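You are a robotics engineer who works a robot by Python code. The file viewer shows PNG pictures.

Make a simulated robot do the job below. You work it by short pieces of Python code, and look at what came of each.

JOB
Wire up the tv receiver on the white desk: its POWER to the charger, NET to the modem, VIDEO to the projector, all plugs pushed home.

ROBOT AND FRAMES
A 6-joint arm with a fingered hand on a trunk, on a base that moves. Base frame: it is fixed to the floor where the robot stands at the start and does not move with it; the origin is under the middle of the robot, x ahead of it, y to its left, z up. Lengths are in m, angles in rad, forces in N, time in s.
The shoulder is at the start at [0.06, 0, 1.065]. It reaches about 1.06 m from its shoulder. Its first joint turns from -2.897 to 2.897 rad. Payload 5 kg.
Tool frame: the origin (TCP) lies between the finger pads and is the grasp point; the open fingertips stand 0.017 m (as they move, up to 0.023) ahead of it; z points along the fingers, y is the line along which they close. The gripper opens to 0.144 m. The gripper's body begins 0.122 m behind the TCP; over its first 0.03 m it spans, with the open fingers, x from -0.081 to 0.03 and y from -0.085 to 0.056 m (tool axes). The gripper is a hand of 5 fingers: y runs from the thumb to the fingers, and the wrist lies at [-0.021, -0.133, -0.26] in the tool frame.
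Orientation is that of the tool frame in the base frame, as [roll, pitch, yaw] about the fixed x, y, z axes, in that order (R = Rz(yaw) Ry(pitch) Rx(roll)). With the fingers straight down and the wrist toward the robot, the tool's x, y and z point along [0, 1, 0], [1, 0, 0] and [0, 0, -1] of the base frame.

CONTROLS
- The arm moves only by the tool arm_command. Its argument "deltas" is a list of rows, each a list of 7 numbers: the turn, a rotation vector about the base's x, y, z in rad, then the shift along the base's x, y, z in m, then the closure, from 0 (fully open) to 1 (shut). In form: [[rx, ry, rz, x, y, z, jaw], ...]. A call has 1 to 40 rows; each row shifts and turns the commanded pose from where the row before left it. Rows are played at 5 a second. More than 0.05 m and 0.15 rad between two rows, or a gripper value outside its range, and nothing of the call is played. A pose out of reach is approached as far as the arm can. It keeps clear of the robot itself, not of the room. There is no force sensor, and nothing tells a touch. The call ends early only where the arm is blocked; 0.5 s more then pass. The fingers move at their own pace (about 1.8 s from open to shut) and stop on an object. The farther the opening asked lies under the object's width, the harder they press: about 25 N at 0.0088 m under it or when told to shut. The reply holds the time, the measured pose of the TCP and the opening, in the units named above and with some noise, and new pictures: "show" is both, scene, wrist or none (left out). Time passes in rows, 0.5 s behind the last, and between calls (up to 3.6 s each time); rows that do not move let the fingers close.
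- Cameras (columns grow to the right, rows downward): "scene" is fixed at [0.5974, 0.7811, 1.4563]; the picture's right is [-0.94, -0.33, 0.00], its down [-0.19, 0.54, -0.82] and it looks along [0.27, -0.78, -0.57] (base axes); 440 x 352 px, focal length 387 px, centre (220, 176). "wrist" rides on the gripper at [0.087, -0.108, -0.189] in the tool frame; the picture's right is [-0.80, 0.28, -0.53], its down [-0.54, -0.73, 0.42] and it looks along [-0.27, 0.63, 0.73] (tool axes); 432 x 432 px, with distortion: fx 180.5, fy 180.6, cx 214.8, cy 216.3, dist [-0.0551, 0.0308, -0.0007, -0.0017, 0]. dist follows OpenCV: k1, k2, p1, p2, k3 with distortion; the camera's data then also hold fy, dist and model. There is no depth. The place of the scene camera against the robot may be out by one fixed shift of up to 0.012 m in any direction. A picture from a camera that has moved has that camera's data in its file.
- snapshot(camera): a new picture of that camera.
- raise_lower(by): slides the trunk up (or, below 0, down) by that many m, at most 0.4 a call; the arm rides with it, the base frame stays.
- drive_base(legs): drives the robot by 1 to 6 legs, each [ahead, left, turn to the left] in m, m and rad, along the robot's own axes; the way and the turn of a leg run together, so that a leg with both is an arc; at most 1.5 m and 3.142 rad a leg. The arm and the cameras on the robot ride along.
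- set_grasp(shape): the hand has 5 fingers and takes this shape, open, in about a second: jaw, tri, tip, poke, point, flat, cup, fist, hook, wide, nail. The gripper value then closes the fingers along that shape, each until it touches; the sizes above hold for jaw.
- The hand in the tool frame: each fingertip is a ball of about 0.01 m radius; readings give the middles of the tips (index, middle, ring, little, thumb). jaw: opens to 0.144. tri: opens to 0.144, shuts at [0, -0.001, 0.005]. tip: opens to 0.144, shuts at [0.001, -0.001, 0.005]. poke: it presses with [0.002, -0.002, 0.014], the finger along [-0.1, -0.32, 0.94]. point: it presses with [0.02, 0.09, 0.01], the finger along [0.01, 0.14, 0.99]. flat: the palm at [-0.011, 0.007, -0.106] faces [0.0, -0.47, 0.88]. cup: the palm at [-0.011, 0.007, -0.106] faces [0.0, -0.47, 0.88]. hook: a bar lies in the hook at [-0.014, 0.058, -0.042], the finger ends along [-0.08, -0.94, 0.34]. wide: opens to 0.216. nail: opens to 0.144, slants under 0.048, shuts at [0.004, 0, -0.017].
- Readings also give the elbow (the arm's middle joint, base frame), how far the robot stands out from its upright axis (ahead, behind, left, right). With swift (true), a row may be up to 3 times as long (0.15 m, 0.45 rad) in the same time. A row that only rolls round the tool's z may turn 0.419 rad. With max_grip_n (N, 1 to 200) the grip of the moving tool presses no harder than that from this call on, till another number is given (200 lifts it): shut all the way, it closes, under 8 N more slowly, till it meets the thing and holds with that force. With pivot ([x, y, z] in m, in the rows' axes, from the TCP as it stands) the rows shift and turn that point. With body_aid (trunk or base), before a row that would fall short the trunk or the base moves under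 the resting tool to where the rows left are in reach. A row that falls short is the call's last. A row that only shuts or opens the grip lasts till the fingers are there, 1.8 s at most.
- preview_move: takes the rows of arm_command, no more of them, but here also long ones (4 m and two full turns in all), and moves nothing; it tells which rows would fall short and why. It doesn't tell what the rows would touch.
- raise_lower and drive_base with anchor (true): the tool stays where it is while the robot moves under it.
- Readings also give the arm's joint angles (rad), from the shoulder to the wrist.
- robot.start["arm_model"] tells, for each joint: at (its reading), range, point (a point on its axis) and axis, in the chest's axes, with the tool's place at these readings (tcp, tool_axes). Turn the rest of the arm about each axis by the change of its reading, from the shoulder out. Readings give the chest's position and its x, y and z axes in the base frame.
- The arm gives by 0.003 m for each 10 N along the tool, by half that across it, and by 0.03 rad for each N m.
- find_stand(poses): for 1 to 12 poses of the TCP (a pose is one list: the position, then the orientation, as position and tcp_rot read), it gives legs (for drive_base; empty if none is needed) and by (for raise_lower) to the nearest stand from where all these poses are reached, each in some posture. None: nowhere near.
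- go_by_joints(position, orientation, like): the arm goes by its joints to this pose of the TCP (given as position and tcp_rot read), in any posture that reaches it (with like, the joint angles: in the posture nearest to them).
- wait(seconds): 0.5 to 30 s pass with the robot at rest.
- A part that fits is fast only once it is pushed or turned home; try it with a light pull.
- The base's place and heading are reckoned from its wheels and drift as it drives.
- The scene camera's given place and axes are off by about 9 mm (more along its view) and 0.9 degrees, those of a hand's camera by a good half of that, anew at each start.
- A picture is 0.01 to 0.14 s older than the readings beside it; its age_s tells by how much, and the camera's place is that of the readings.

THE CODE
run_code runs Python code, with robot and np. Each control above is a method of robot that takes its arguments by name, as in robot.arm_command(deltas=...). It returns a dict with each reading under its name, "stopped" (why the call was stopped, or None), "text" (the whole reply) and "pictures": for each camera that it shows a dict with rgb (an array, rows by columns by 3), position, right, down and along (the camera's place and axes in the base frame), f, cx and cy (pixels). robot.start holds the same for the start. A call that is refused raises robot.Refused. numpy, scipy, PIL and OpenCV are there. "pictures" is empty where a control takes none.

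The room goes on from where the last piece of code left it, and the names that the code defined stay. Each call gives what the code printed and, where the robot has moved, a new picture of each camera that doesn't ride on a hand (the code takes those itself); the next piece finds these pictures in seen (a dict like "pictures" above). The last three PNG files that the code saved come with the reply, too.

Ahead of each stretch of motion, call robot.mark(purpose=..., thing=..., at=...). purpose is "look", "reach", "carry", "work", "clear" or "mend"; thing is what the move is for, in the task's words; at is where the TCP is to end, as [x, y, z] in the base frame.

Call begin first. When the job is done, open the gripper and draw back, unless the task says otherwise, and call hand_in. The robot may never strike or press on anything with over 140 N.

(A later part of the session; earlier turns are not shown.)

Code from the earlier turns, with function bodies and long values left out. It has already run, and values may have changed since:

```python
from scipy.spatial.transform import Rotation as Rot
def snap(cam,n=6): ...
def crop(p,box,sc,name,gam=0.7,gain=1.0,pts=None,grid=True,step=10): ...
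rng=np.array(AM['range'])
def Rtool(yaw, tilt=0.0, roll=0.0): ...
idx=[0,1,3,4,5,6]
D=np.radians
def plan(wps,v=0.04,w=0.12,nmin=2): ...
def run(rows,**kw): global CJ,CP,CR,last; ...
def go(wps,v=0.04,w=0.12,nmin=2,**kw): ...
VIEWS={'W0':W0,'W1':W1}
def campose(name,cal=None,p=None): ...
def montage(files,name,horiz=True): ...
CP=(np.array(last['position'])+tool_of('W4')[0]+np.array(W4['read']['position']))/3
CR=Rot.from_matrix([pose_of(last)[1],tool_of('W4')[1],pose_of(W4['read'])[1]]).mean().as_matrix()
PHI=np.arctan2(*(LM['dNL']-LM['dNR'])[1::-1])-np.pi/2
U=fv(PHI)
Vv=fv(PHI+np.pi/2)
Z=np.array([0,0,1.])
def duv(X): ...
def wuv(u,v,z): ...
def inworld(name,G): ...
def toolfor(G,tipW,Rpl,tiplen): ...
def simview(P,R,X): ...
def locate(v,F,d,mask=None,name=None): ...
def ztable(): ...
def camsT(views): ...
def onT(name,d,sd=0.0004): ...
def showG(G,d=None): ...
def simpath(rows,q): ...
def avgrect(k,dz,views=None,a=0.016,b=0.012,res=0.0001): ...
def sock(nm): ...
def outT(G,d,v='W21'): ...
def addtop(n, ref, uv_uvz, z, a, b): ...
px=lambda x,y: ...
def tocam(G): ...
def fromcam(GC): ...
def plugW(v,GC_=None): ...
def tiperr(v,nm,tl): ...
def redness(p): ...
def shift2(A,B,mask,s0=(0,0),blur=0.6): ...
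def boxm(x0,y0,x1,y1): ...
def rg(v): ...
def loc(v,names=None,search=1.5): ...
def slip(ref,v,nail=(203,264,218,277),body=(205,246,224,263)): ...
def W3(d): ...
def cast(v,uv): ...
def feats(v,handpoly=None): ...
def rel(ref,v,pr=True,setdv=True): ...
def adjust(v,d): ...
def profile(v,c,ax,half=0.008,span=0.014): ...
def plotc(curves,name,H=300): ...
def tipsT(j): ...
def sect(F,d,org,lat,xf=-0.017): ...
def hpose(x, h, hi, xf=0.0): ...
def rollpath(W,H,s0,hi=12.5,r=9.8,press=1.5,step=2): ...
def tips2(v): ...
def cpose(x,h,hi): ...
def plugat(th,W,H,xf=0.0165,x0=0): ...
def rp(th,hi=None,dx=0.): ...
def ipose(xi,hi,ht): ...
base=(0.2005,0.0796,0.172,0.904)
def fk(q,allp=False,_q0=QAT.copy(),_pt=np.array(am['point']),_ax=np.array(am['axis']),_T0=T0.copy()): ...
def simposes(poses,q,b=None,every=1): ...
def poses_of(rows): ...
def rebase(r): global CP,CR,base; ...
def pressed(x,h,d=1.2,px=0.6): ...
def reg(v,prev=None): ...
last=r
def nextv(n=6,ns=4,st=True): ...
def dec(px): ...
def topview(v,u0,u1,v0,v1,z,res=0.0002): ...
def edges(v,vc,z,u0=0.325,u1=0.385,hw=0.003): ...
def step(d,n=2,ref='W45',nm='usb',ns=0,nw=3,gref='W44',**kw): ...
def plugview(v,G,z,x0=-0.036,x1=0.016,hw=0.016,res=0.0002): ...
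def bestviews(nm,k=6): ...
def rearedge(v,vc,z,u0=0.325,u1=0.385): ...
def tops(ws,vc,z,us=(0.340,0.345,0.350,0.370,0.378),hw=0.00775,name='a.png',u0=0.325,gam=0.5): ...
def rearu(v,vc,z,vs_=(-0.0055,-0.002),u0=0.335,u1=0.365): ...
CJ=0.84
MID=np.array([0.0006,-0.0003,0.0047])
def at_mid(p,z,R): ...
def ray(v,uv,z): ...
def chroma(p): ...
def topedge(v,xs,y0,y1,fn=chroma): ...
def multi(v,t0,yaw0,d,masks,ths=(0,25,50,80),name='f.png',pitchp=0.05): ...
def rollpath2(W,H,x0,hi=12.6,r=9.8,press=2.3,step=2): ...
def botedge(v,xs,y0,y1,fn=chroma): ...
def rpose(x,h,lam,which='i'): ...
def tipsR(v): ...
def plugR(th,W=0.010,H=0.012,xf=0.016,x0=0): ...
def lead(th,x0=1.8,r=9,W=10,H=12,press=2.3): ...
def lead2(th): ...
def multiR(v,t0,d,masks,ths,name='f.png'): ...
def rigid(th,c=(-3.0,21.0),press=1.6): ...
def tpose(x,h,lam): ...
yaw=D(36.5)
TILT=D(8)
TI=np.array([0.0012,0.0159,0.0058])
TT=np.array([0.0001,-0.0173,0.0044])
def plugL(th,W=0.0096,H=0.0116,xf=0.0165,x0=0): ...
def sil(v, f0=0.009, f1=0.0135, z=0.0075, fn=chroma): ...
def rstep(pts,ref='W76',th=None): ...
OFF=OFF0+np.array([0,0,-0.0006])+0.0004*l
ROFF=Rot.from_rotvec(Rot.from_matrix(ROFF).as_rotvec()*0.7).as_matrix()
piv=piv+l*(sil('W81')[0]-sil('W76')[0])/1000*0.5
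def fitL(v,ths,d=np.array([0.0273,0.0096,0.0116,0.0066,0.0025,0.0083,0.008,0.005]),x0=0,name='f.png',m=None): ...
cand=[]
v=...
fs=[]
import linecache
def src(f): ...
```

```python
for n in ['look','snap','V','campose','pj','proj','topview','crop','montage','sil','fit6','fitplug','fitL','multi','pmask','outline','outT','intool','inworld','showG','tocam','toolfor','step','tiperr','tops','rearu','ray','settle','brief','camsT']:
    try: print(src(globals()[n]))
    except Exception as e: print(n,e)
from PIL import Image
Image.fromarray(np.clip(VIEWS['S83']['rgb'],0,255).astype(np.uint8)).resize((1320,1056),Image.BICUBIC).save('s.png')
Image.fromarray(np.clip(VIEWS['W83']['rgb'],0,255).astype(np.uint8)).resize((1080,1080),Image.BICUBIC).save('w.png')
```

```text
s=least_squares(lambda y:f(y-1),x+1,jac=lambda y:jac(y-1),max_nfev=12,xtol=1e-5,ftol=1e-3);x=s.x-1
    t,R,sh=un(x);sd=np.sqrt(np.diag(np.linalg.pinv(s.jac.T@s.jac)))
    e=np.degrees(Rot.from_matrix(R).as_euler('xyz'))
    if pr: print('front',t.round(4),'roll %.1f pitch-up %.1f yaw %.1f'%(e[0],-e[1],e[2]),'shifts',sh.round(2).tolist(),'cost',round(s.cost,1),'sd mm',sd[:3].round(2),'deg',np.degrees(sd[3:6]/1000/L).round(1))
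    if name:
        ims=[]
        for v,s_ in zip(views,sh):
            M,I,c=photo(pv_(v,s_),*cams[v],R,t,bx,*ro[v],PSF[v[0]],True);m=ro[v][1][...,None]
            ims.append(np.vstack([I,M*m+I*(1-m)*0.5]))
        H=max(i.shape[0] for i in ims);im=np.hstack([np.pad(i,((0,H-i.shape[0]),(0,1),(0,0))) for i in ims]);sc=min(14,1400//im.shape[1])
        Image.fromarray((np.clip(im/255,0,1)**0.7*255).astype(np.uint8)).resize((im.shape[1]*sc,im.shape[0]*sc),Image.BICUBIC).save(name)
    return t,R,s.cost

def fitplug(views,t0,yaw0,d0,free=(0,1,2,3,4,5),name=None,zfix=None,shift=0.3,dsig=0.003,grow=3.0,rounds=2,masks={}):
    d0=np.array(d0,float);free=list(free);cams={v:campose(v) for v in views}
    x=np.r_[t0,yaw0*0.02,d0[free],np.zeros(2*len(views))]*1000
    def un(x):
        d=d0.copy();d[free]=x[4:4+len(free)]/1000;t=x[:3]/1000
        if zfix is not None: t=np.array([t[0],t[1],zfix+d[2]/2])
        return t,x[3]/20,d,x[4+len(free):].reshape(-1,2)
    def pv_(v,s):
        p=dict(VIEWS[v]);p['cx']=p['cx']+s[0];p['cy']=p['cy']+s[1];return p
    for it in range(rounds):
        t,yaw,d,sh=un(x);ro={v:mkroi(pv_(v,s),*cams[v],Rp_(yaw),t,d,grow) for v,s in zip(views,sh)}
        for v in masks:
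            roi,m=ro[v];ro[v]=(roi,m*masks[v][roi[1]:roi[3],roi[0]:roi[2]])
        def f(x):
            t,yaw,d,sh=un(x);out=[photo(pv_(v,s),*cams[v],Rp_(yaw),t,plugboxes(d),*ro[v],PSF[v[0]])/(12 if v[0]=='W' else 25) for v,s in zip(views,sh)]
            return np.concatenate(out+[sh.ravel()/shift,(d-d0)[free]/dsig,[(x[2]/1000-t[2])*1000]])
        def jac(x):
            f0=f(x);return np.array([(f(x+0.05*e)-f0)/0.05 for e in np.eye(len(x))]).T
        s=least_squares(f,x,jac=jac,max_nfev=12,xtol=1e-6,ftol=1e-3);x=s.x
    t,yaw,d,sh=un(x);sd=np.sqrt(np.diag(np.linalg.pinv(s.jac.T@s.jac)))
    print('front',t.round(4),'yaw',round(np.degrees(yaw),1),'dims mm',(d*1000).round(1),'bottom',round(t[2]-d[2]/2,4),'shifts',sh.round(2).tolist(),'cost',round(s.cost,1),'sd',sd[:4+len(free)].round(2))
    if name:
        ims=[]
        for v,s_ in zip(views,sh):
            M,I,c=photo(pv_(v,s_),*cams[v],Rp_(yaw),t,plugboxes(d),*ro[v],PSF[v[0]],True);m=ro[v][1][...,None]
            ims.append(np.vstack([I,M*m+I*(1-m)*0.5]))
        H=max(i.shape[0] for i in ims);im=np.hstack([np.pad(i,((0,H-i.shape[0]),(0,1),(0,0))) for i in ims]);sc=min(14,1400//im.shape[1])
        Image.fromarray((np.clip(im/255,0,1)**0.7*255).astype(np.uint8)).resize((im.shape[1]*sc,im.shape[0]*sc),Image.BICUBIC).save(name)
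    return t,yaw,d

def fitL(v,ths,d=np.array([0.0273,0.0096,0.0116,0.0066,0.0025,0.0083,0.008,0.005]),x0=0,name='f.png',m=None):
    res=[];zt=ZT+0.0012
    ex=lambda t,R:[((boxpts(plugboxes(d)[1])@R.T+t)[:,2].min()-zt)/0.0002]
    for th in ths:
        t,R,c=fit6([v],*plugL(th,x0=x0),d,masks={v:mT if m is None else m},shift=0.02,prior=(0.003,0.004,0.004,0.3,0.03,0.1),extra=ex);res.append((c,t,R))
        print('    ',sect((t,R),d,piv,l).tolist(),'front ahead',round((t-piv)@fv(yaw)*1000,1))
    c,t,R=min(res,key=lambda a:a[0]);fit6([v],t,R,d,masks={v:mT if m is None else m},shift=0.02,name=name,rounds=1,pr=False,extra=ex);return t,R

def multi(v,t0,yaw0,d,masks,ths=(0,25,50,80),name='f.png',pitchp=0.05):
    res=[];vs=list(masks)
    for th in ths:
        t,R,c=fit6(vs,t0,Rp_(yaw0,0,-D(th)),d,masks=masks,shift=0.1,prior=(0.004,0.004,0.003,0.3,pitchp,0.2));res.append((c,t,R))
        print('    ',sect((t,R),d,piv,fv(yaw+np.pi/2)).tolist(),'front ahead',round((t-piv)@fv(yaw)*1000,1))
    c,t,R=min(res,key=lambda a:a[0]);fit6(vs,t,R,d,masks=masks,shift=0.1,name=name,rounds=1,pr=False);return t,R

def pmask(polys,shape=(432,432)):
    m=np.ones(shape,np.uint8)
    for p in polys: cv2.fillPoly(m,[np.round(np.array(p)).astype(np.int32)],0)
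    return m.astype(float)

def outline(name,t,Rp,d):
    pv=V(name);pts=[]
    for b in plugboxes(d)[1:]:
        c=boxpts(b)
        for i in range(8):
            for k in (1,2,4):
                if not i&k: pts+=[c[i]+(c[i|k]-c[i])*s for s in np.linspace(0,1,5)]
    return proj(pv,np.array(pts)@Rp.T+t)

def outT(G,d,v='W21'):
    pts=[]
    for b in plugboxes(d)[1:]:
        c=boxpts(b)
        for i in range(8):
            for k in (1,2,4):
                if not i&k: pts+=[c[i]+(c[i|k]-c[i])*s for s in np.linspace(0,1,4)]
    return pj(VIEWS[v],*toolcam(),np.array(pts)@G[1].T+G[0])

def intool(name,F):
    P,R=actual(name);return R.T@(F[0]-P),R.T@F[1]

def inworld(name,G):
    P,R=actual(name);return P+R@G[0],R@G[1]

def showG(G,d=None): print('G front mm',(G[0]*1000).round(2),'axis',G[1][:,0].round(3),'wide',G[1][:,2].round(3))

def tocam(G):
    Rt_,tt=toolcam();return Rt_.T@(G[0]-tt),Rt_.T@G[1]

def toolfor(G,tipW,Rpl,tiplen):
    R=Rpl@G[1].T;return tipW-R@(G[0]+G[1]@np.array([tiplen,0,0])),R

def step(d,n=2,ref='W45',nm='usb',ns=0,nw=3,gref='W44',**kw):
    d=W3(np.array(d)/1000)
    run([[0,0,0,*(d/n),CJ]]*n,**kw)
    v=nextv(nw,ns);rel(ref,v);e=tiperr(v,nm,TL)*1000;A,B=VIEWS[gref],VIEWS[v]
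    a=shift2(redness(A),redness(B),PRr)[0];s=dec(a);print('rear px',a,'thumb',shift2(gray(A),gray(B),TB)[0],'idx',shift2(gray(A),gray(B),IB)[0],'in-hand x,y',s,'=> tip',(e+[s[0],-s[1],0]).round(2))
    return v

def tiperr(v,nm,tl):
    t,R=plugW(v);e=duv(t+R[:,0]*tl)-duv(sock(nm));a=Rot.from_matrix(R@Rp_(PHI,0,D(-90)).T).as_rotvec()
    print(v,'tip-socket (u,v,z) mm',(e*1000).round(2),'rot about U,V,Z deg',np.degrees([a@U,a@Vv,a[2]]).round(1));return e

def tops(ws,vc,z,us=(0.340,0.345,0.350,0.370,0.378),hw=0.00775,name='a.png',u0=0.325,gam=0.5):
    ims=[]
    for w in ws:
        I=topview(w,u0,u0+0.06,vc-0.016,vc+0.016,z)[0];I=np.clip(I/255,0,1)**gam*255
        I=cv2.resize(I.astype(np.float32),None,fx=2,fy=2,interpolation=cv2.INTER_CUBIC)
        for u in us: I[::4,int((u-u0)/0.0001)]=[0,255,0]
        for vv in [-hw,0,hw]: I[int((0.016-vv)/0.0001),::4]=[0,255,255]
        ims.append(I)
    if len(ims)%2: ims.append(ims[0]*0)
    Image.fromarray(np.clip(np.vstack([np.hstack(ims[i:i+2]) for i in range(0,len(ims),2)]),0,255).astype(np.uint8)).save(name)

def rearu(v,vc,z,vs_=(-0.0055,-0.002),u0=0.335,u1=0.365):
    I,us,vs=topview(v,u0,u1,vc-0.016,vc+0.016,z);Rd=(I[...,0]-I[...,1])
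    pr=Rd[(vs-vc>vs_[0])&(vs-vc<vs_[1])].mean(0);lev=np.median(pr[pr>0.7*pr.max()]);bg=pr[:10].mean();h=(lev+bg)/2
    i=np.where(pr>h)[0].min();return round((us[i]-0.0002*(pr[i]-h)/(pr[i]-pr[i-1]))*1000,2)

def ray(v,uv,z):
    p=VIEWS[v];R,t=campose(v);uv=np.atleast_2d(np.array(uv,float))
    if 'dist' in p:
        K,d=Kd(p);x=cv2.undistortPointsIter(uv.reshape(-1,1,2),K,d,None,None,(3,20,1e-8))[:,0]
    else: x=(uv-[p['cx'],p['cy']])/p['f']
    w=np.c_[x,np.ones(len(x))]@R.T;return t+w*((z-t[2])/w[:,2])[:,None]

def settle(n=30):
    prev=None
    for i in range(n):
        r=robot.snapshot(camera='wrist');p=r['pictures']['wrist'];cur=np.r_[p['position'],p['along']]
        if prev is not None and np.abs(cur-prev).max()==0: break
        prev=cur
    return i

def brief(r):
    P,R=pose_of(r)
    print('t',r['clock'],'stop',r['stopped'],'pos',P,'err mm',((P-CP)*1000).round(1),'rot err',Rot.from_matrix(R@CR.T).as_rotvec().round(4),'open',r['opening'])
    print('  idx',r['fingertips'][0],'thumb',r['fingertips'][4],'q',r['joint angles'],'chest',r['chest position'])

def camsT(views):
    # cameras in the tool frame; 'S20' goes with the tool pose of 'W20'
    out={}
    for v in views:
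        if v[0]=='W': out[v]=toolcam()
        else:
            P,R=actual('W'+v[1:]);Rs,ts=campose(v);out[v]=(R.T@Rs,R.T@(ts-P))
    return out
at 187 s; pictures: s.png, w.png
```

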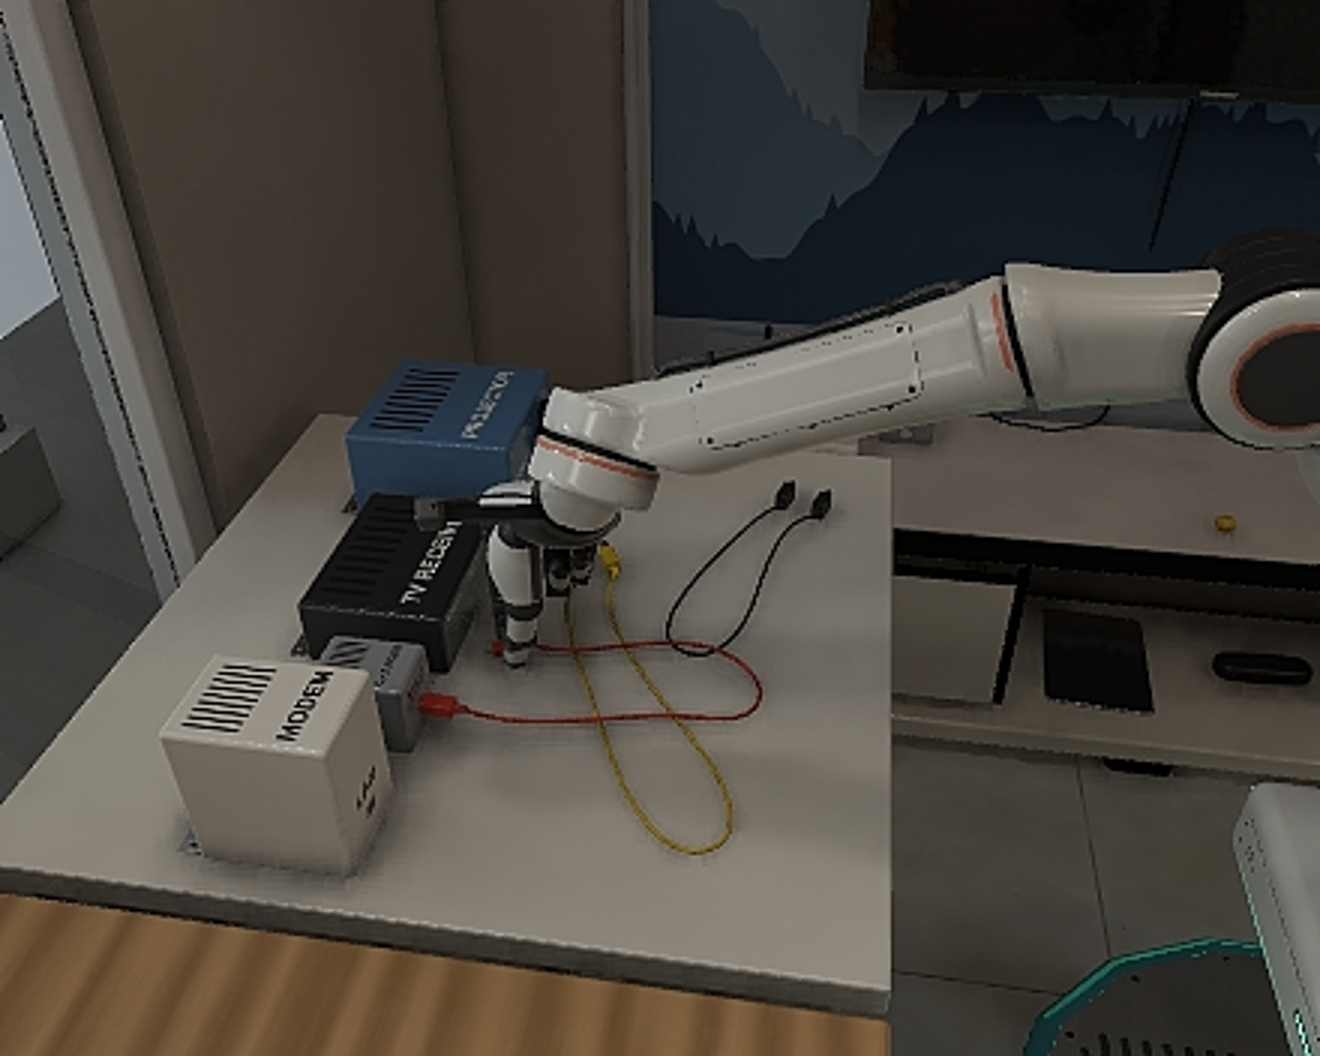

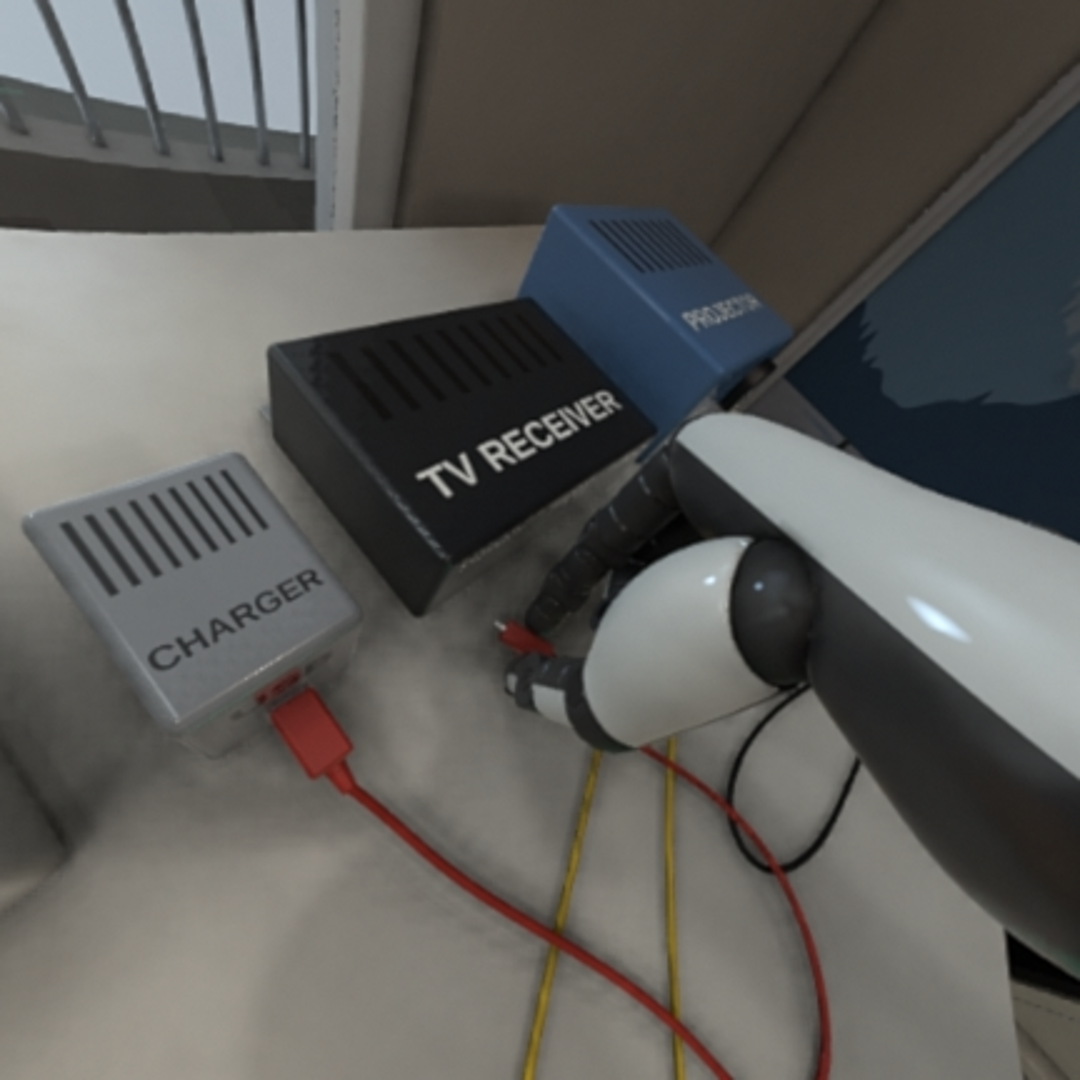

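```python
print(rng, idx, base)
for n in ['look','snap','campose','pj','topview','crop','montage','sil']:
    print(src(globals()[n]))
def lead(px):
    X=ray('S83',np.array(px)/3-1/3,0.765);d=np.array([duv(x) for x in X]);return d[:,:2].round(3),np.linalg.norm(np.diff(d,axis=0),axis=1).sum()
print('red',*lead([(540,721),(600,718),(680,717),(730,717),(752,708),(760,690),(748,668),(720,650),(680,642),(620,647),(560,650),(525,650)]))
print('black',*lead([(778,506),(745,526),(700,575),(672,615),(670,640),(690,653),(720,648),(748,618),(770,560),(790,527),(812,515)]))
print('yellow',*lead([(612,577),(610,600),(625,650),(670,710),(715,770),(730,810),(725,840),(695,852),(660,838),(625,790),(600,720),(575,655),(568,610),(572,585)]))
qn=np.array(last['joint angles'])
def RT(h,tilt=0,roll=0): return Rtool(PHI+D(h),D(tilt),D(roll))
for ve in (0.2,0.3,0.4):
    print('ve',ve)
    poses=[(wuv(0.33,0.38,0.83),RT(20,8)),(wuv(0.27,0.33,0.86),RT(-25,5)),(wuv(0.18,0.28,0.87),RT(-70,0)),(wuv(0.08,ve,0.86),RT(-115,0)),(wuv(0.0,ve,0.83),RT(-155,-10)),(wuv(-0.04,ve,0.77),RT(-180,-40)),(wuv(-0.04,ve,0.72),RT(-180,-75)),(wuv(-0.03,ve,0.70),RT(-180,-90))]
    simposes(poses,qn)
```

```text
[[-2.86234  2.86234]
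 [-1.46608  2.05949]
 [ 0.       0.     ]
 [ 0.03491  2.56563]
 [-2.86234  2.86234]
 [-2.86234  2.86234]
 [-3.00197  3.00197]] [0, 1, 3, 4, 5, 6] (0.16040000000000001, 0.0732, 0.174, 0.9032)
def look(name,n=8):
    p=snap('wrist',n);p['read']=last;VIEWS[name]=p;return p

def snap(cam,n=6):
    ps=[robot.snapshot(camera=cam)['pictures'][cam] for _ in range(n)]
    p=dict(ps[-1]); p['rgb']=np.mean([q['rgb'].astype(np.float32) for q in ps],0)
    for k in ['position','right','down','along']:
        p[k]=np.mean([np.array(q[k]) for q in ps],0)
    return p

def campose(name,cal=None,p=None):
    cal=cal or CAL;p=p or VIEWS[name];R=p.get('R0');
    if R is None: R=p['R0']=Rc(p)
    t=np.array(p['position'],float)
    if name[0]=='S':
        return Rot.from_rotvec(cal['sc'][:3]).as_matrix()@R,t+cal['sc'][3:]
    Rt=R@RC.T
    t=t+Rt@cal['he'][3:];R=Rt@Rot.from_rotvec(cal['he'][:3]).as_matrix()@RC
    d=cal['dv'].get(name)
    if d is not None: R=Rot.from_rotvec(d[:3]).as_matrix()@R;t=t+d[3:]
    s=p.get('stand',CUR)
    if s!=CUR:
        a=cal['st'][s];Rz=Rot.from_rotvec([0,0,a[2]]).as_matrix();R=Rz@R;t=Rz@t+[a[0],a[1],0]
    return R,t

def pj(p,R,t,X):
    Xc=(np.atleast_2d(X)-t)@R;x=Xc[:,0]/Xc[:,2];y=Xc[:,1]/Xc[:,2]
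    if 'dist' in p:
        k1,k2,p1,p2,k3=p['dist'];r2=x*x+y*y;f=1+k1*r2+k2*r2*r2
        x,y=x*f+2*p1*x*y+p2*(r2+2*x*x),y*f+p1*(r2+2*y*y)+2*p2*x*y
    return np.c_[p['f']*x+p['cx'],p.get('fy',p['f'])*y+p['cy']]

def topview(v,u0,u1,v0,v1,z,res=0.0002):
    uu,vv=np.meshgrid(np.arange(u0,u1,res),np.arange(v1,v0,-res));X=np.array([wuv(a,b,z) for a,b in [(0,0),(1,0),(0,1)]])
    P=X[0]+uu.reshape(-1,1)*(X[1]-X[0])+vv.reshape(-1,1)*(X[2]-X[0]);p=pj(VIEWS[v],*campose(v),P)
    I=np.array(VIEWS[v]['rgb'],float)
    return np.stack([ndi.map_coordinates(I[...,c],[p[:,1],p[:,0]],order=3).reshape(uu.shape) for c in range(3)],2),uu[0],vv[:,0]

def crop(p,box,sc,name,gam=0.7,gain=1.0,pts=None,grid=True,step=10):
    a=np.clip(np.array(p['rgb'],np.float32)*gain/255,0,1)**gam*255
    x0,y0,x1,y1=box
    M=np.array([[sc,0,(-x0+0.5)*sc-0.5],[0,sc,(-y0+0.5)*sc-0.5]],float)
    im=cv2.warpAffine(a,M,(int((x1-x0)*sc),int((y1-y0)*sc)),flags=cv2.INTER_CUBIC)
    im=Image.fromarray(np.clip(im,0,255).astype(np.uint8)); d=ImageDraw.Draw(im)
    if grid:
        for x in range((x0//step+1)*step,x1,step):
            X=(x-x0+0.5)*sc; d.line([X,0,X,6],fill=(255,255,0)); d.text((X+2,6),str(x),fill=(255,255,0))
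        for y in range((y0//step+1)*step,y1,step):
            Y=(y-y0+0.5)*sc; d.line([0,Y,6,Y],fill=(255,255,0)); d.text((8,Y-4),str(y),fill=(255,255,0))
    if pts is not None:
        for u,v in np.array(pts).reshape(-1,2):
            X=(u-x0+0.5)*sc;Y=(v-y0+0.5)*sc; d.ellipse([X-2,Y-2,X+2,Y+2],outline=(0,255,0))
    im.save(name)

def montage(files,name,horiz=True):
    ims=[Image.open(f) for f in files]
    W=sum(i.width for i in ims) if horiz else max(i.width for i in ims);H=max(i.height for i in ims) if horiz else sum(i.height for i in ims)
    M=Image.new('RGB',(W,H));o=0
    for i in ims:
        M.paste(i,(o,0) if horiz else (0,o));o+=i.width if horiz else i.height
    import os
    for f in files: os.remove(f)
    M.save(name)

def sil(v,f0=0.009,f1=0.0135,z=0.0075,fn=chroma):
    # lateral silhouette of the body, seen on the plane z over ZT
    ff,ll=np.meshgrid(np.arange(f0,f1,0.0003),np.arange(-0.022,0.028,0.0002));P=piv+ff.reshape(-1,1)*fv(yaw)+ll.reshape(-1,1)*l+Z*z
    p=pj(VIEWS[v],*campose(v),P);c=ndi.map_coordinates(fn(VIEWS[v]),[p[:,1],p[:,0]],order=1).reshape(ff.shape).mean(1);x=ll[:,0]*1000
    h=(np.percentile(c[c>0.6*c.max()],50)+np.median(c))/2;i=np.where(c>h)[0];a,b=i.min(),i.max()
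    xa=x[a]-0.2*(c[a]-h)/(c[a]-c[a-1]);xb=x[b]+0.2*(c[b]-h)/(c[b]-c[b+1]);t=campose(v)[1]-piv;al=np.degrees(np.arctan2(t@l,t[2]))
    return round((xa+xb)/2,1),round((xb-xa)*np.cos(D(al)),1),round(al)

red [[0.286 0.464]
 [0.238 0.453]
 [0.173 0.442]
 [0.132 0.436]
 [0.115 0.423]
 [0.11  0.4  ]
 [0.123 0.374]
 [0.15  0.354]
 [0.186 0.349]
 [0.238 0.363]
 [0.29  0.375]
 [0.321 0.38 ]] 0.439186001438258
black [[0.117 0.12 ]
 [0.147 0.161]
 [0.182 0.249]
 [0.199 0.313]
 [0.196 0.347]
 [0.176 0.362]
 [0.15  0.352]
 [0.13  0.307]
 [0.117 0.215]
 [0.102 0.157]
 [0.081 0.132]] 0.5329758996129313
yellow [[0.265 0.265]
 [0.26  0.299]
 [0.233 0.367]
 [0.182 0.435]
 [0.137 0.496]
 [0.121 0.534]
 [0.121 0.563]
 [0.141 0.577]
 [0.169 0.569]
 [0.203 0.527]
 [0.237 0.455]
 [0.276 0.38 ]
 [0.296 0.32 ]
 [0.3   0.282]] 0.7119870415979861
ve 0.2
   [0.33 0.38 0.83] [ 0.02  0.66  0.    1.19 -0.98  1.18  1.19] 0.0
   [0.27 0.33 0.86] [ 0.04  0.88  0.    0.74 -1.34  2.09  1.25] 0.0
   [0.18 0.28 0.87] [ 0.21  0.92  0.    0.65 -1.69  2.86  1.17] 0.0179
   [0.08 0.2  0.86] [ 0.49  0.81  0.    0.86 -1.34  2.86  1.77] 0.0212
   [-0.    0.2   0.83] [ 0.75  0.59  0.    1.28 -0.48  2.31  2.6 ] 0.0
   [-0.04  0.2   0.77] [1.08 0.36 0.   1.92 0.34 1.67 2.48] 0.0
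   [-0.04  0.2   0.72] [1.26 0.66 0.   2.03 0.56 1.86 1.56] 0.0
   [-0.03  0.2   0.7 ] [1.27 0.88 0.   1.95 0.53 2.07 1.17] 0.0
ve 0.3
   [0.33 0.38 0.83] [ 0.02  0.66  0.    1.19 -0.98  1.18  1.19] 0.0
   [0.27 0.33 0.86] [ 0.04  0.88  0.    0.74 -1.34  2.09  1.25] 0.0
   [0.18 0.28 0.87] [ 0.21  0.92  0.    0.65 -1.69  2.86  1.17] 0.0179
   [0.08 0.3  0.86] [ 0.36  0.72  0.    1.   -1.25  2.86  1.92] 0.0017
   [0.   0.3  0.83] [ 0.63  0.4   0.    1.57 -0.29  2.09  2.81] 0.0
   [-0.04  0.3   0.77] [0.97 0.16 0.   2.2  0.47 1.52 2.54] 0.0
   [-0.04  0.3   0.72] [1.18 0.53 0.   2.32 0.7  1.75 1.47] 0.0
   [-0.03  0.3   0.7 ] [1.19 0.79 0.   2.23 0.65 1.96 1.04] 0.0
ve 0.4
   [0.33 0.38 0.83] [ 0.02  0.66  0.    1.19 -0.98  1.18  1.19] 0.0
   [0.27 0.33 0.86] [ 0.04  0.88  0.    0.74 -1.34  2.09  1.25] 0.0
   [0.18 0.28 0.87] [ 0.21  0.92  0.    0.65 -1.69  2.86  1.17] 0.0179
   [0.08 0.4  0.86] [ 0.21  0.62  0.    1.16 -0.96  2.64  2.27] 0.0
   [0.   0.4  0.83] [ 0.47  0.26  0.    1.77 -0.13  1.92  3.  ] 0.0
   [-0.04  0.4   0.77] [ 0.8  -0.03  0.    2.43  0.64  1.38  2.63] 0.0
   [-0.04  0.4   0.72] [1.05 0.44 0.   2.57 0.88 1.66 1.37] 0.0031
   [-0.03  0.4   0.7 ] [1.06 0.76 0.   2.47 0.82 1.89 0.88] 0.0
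at 187 s; pictures: none, as the robot has not moved
```

```python
for n in ['cpose','rp','rstep','plugL','plugat','sect','fv']:
    print(src(globals()[n]))
print('TI,TT',TI,TT,'OFF',OFF,'ROFF',Rot.from_matrix(ROFF).as_rotvec(),'MID',MID,'piv',duv(piv),np.degrees(yaw),'TILT',TILT)
HP=np.array([[0.011,0.026,0.016],[0.011,-0.026,0.014],[0.034,0.058,-0.04],[0.034,0.058,-0.12],[-0.082,0.058,-0.04],[-0.082,0.058,-0.12],[-0.082,-0.02,-0.05],[0.03,-0.074,-0.05],[0.11,-0.13,-0.17],[0.11,-0.085,-0.17],[0.11,-0.108,-0.22],[0.04,-0.09,-0.3],[-0.08,-0.18,-0.26],[0.04,-0.18,-0.26]])
def lowest(P,R):
    X=np.array([duv(x) for x in HP@R.T+P]);k=X[:,0]>-0.005
    return (round(X[k,2].min()-0.763,3) if k.any() else None), round(X[:,0].max(),3)
def geo(Ra,Rb,s,axis_hint=None):
    r=Rot.from_matrix(Rb@Ra.T).as_rotvec()
    if axis_hint is not None and r@axis_hint<0: r=r-2*np.pi*r/np.linalg.norm(r)
    return Rot.from_rotvec(r*s).as_matrix()@Ra
Ra=RT(23,8);Rb=RT(-165,-70)
print(np.degrees(np.linalg.norm(Rot.from_matrix(Rb@Ra.T).as_rotvec())))
hint=U-Z
path=[(0.33,0.38,0.81,0),(0.28,0.335,0.835,0.15),(0.20,0.28,0.845,0.35),(0.11,0.255,0.845,0.55),(0.02,0.27,0.83,0.75),(-0.04,0.29,0.78,0.92),(-0.045,0.30,0.715,1)]
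poses=[(wuv(*a[:3]),geo(Ra,Rb,a[3],hint)) for a in path]
simposes(poses,qn)
for P,R in poses: print(lowest(P,R),'x',(R[:,0]@np.c_[U,Vv,Z]).round(2),'y',(R[:,1]@np.c_[U,Vv,Z]).round(2))
```

```text
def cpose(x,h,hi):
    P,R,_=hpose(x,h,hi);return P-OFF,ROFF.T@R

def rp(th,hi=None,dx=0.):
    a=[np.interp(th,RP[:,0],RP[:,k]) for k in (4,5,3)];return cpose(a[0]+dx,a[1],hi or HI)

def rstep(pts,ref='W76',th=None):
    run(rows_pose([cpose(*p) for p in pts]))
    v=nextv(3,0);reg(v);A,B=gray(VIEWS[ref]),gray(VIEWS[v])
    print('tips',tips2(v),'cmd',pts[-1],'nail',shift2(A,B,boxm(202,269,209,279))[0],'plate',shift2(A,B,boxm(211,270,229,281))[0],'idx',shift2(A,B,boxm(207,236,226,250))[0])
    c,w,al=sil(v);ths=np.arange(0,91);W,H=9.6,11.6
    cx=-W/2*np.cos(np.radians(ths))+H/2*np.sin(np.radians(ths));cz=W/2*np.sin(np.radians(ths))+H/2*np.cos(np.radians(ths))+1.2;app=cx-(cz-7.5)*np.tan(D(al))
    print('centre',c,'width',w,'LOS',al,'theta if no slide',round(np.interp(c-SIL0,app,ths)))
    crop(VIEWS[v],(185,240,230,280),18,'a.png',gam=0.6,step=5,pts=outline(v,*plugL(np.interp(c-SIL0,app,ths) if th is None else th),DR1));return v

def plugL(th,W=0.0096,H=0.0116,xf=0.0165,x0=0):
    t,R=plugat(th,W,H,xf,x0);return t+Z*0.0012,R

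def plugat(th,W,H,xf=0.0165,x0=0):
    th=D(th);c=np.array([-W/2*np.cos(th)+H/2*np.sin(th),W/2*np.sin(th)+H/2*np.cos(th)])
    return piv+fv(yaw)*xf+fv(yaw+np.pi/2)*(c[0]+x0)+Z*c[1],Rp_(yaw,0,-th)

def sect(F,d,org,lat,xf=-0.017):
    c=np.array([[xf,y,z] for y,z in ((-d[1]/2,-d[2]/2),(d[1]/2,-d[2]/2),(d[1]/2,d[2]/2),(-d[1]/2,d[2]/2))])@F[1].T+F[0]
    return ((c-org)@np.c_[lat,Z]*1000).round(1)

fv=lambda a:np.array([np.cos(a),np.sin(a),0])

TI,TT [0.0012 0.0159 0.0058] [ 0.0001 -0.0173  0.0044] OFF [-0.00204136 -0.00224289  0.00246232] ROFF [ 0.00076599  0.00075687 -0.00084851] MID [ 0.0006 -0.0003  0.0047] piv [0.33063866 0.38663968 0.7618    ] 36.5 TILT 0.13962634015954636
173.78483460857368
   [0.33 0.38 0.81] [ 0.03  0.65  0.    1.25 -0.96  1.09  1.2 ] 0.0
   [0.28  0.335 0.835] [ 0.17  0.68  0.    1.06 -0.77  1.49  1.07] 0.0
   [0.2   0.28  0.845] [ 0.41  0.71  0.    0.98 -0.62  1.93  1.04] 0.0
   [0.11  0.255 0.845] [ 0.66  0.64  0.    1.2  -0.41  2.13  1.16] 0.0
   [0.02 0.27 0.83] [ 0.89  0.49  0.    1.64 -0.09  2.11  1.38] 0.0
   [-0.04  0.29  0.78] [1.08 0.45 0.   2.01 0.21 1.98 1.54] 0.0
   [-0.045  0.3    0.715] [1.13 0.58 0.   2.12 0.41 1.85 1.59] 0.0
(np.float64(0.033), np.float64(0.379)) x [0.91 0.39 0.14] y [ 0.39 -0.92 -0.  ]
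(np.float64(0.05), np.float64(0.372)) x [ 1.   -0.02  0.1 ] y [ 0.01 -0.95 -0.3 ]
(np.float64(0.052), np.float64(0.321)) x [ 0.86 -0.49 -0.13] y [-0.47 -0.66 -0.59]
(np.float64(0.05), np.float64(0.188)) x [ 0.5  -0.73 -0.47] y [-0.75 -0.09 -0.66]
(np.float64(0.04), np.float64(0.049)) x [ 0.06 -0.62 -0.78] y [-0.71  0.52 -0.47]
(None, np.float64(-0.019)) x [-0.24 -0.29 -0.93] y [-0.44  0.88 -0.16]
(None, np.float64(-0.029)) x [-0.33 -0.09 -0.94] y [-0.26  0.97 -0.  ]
at 187 s; pictures: none, as the robot has not moved
```

```python
print(src(hpose))
P1,R1=cpose(11.3,12.3,12.2)
print(((P1-CP)*1000).round(1),Rot.from_matrix(R1@CR.T).as_rotvec().round(3))
robot.mark(purpose='reach',thing='power lead plug',at=P1.tolist())
go([(P1,R1,CJ)],v=0.002,w=0.03)
v=nextv(4,4);reg(v);print(tips2(v),sil(v))
crop(VIEWS[v],(185,235,235,285),14,'a.png',gam=0.6,step=5);crop(VIEWS['S'+v[1:]],(155,200,190,235),20,'b.png',gam=0.6,step=5);montage(['a.png','b.png'],'m.png')
```

```text
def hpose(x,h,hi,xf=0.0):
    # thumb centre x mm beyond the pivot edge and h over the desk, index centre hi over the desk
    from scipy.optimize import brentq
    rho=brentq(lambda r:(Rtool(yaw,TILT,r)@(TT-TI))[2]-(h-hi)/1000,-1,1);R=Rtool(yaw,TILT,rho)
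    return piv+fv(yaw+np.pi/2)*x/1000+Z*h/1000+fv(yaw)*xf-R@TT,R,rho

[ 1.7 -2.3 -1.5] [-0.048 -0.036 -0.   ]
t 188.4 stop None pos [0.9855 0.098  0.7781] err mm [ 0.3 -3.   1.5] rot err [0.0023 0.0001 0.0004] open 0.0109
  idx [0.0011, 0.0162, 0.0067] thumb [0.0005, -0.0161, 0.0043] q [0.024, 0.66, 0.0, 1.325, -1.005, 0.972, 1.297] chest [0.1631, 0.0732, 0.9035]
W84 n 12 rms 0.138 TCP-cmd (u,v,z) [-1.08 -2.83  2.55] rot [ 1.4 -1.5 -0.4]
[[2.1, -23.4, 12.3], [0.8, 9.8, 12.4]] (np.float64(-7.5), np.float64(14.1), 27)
at 189 s; pictures: scene, m.png
```

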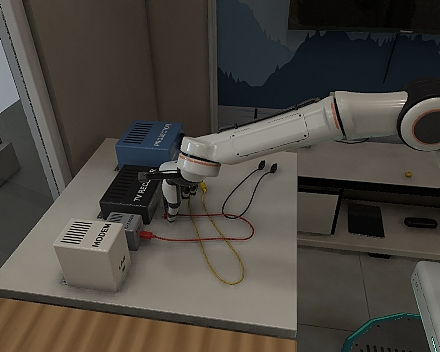

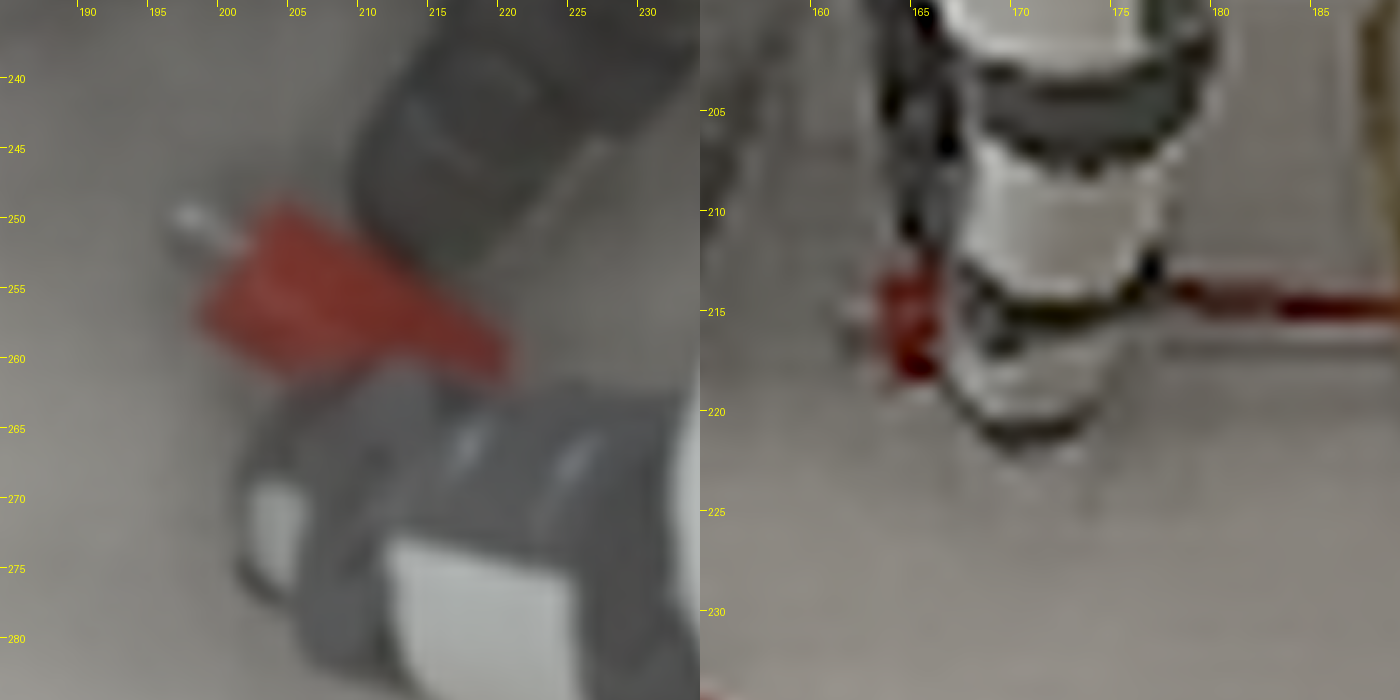

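```python
robot.mark(purpose='reach',thing='power lead plug',at=CP.tolist())
run([[0,0,0,0,0,0,1.0]],max_grip_n=6)
v=nextv(3,0);reg(v);crop(VIEWS[v],(185,235,235,285),14,'a.png',gam=0.6,step=5)
print(last['opening'])
montage(['a.png'],'m.png')
```

```text
t 189.6 stop None pos [0.9854 0.0978 0.7779] err mm [ 0.2 -3.2  1.3] rot err [0.0023 0.0001 0.0004] open 0.0056
  idx [0.0024, 0.0132, 0.0059] thumb [-0.0002, -0.0146, 0.0042] q [0.024, 0.661, 0.0, 1.325, -1.005, 0.974, 1.297] chest [0.1631, 0.0732, 0.9035]
W85 n 11 rms 0.053 TCP-cmd (u,v,z) [-1.24 -2.85  2.39] rot [ 1.7 -1.1 -0.7]
0.0056
at 190 s; pictures: scene, m.png
```

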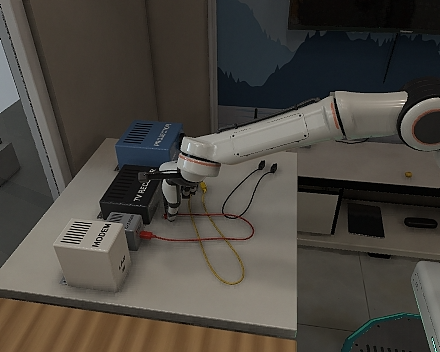

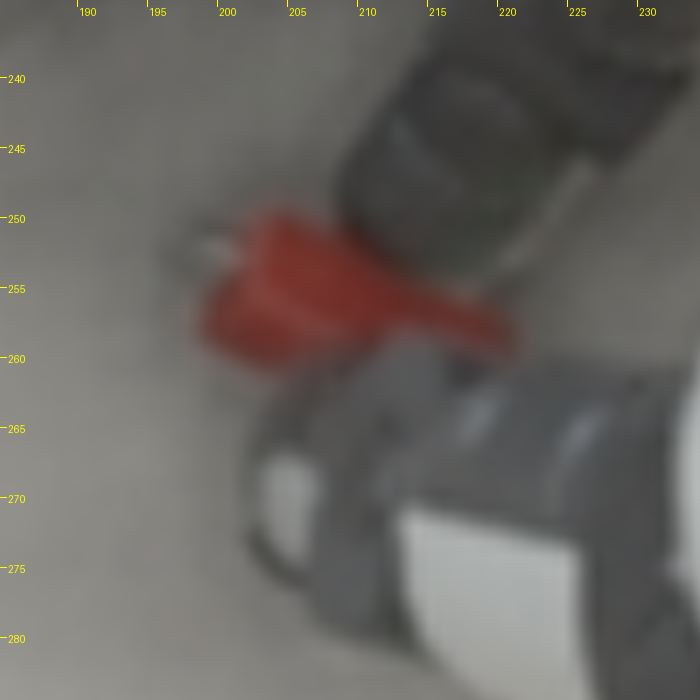

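```python
Ra=CR.copy();Rb=RT(-170,-70)
PATH1=[(0.327,0.378,0.81,0.01),(0.28,0.335,0.835,0.15),(0.20,0.285,0.842,0.35),(0.11,0.265,0.842,0.55),(0.02,0.28,0.83,0.75),(-0.04,0.30,0.785,0.92)]
wps=[(wuv(*a[:3]),geo(Ra,Rb,a[3],hint),1.0) for a in PATH1]
wps[0]=wps[0]+(0.012,)
ROWS=plan(wps,v=0.03,w=0.13);print(len(ROWS))
PS=poses_of(ROWS);print([ (duv(P).round(3).tolist(),lowest(P,R)) for P,R in PS[::3]])
pv=robot.preview_move(deltas=ROWS);print(pv['text'][:600])
robot.mark(purpose='carry',thing='power lead plug',at=wps[-1][0].tolist())
run(ROWS[:4],max_grip_n=6)
v=nextv(3,2);crop(VIEWS[v],(185,235,235,285),14,'a.png',gam=0.6,step=5);crop(VIEWS['S'+v[1:]],(140,170,210,240),10,'b.png',gam=0.6,step=5);montage(['a.png','b.png'],'m.png')
```

```text
31
[([0.335, 0.383, 0.783], (np.float64(0.006), np.float64(0.385))), ([0.326, 0.377, 0.812], (np.float64(0.035), np.float64(0.375))), ([0.292, 0.345, 0.832], (np.float64(0.05), np.float64(0.369))), ([0.253, 0.315, 0.839], (np.float64(0.051), np.float64(0.356))), ([0.211, 0.29, 0.842], (np.float64(0.05), np.float64(0.325))), ([0.166, 0.273, 0.842], (np.float64(0.048), np.float64(0.271))), ([0.119, 0.264, 0.842], (np.float64(0.047), np.float64(0.196))), ([0.073, 0.271, 0.84], (np.float64(0.039), np.float64(0.108))), ([0.027, 0.279, 0.832], (np.float64(0.04), np.float64(0.056))), ([-0.012, 0.289, 0.813], (np.float64(0.044), np.float64(0.012))), ([-0.04, 0.3, 0.785], (None, np.float64(-0.021)))]
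every row is in reach
fingertips at the last pose, as now bent (base frame): [[0.628, -0.039, 0.78], [0.574, -0.086, 0.824], [0.574, -0.088, 0.849], [0.569, -0.087, 0.867], [0.642, -0.062, 0.787]]
t 190.9 stop None pos [0.9755 0.0911 0.8137] err mm [-1.8 -2.6  1.9] rot err [ 0.0028 -0.0035  0.0051] open 0.0048
  idx [0.0024, 0.0132, 0.0059] thumb [-0.0002, -0.0146, 0.0042] q [0.038, 0.611, 0.0, 1.309, -0.958, 1.04, 1.215] chest [0.1631, 0.0732, 0.9035]
at 191 s; pictures: scene, m.png
```

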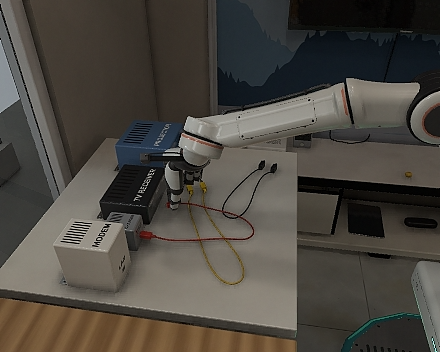

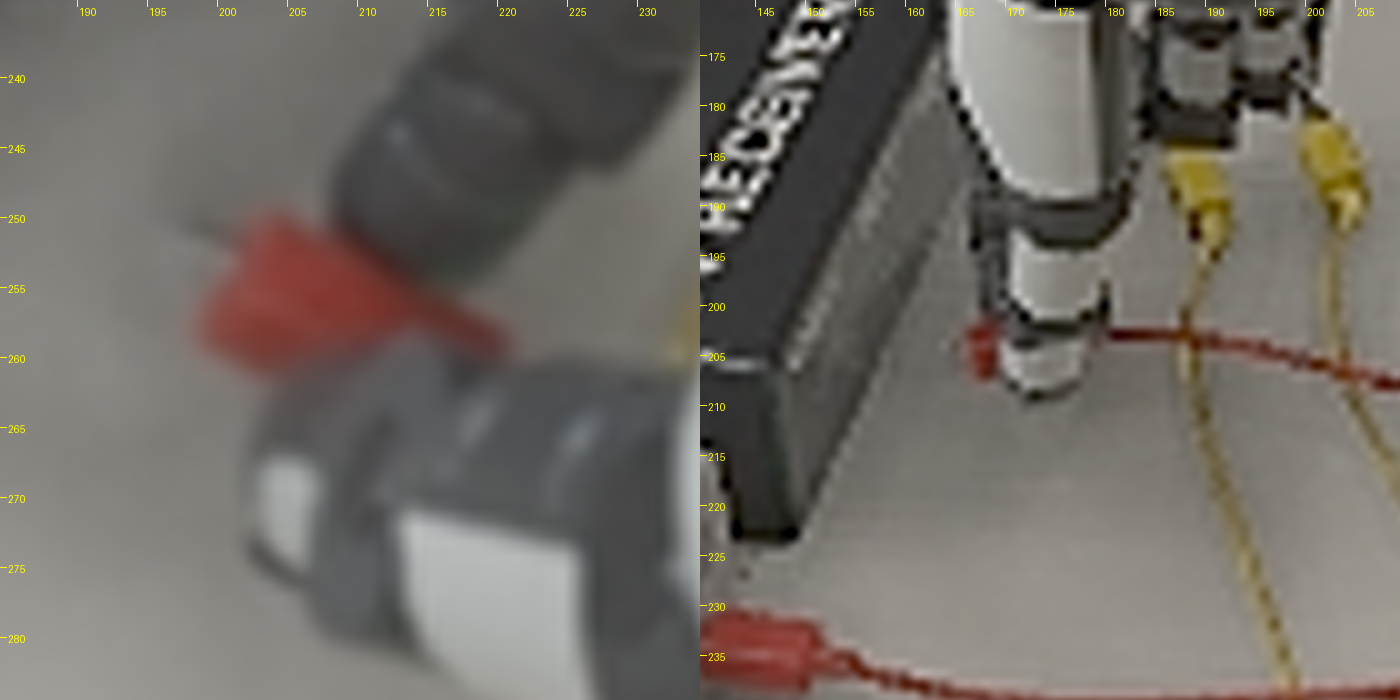

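```python
run(ROWS[4:20],max_grip_n=6)
v=nextv(3,2)
def both(v,name='m.png',sbox=(130,110,360,310),wbox=(110,140,340,340),sc=3.2):
    crop(VIEWS[v],wbox,sc,'a.png',gam=0.7,step=20);crop(VIEWS['S'+v[1:]],sbox,sc,'b.png',gam=0.7,step=20);montage(['a.png','b.png'],name)
both(v)
```

```text
t 195.1 stop None pos [ 0.7787 -0.0587  0.842 ] err mm [-1.5 -2.1  0.1] rot err [ 0.0014  0.0021 -0.0023] open 0.0046
  idx [0.0024, 0.0132, 0.0059] thumb [0.0018, -0.0153, 0.0041] q [0.674, 0.557, 0.0, 1.335, -0.291, 2.011, 1.243] chest [0.162, 0.0726, 0.9042]
at 195 s; pictures: scene, m.png
```

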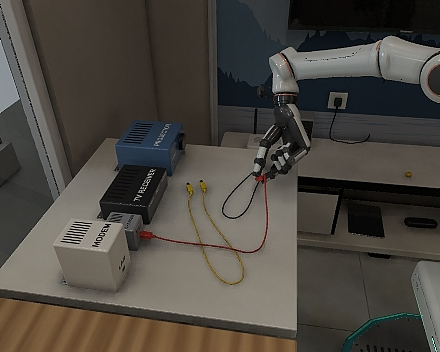

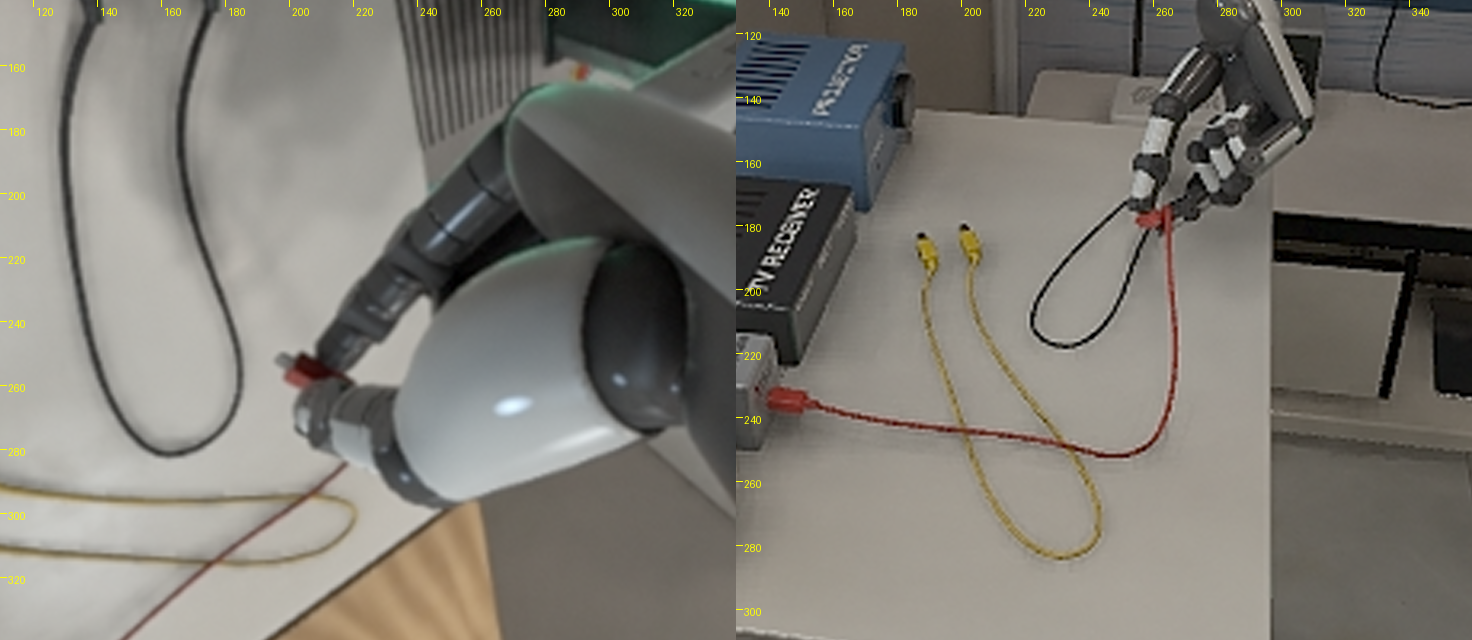

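```python
crop(VIEWS[v],(185,235,235,285),14,'a.png',gam=0.7,step=5);crop(VIEWS['S'+v[1:]],(240,155,290,205),14,'b.png',gam=0.7,step=5);montage(['a.png','b.png'],'m.png')
print(duv(CP),CR.T@np.c_[U,Vv,Z])
```

```text
[0.10448025 0.26581653 0.84193765] [[ 0.46705018 -0.74829751 -0.47107852]
 [-0.73359426 -0.03048028 -0.67890383]
 [ 0.49366344  0.66266266 -0.56318258]]
at 195 s; pictures: m.png
```

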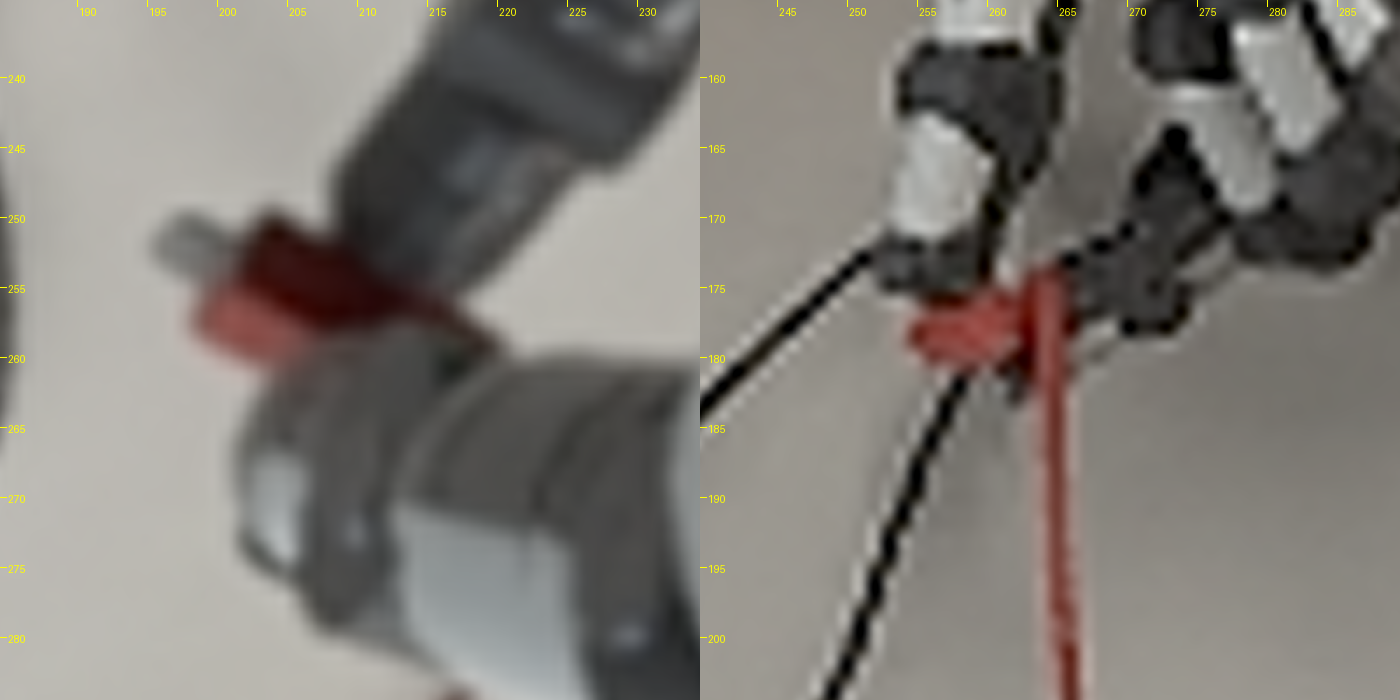

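```python
run(ROWS[20:],max_grip_n=6)
v=nextv(3,3);both(v,sbox=(130,110,360,310),wbox=(0,0,432,432),sc=3.0)
```

```text
t 198.5 stop None pos [ 0.6297 -0.0517  0.7846] err mm [-2.2 -2.1 -0.4] rot err [ 0.0008  0.006  -0.0034] open 0.0041
  idx [0.0024, 0.0132, 0.0059] thumb [0.0002, -0.0147, 0.0041] q [1.098, 0.379, 0.0, 2.107, 0.295, 1.915, 1.576] chest [0.1608, 0.0717, 0.9045]
at 199 s; pictures: scene, m.png
```

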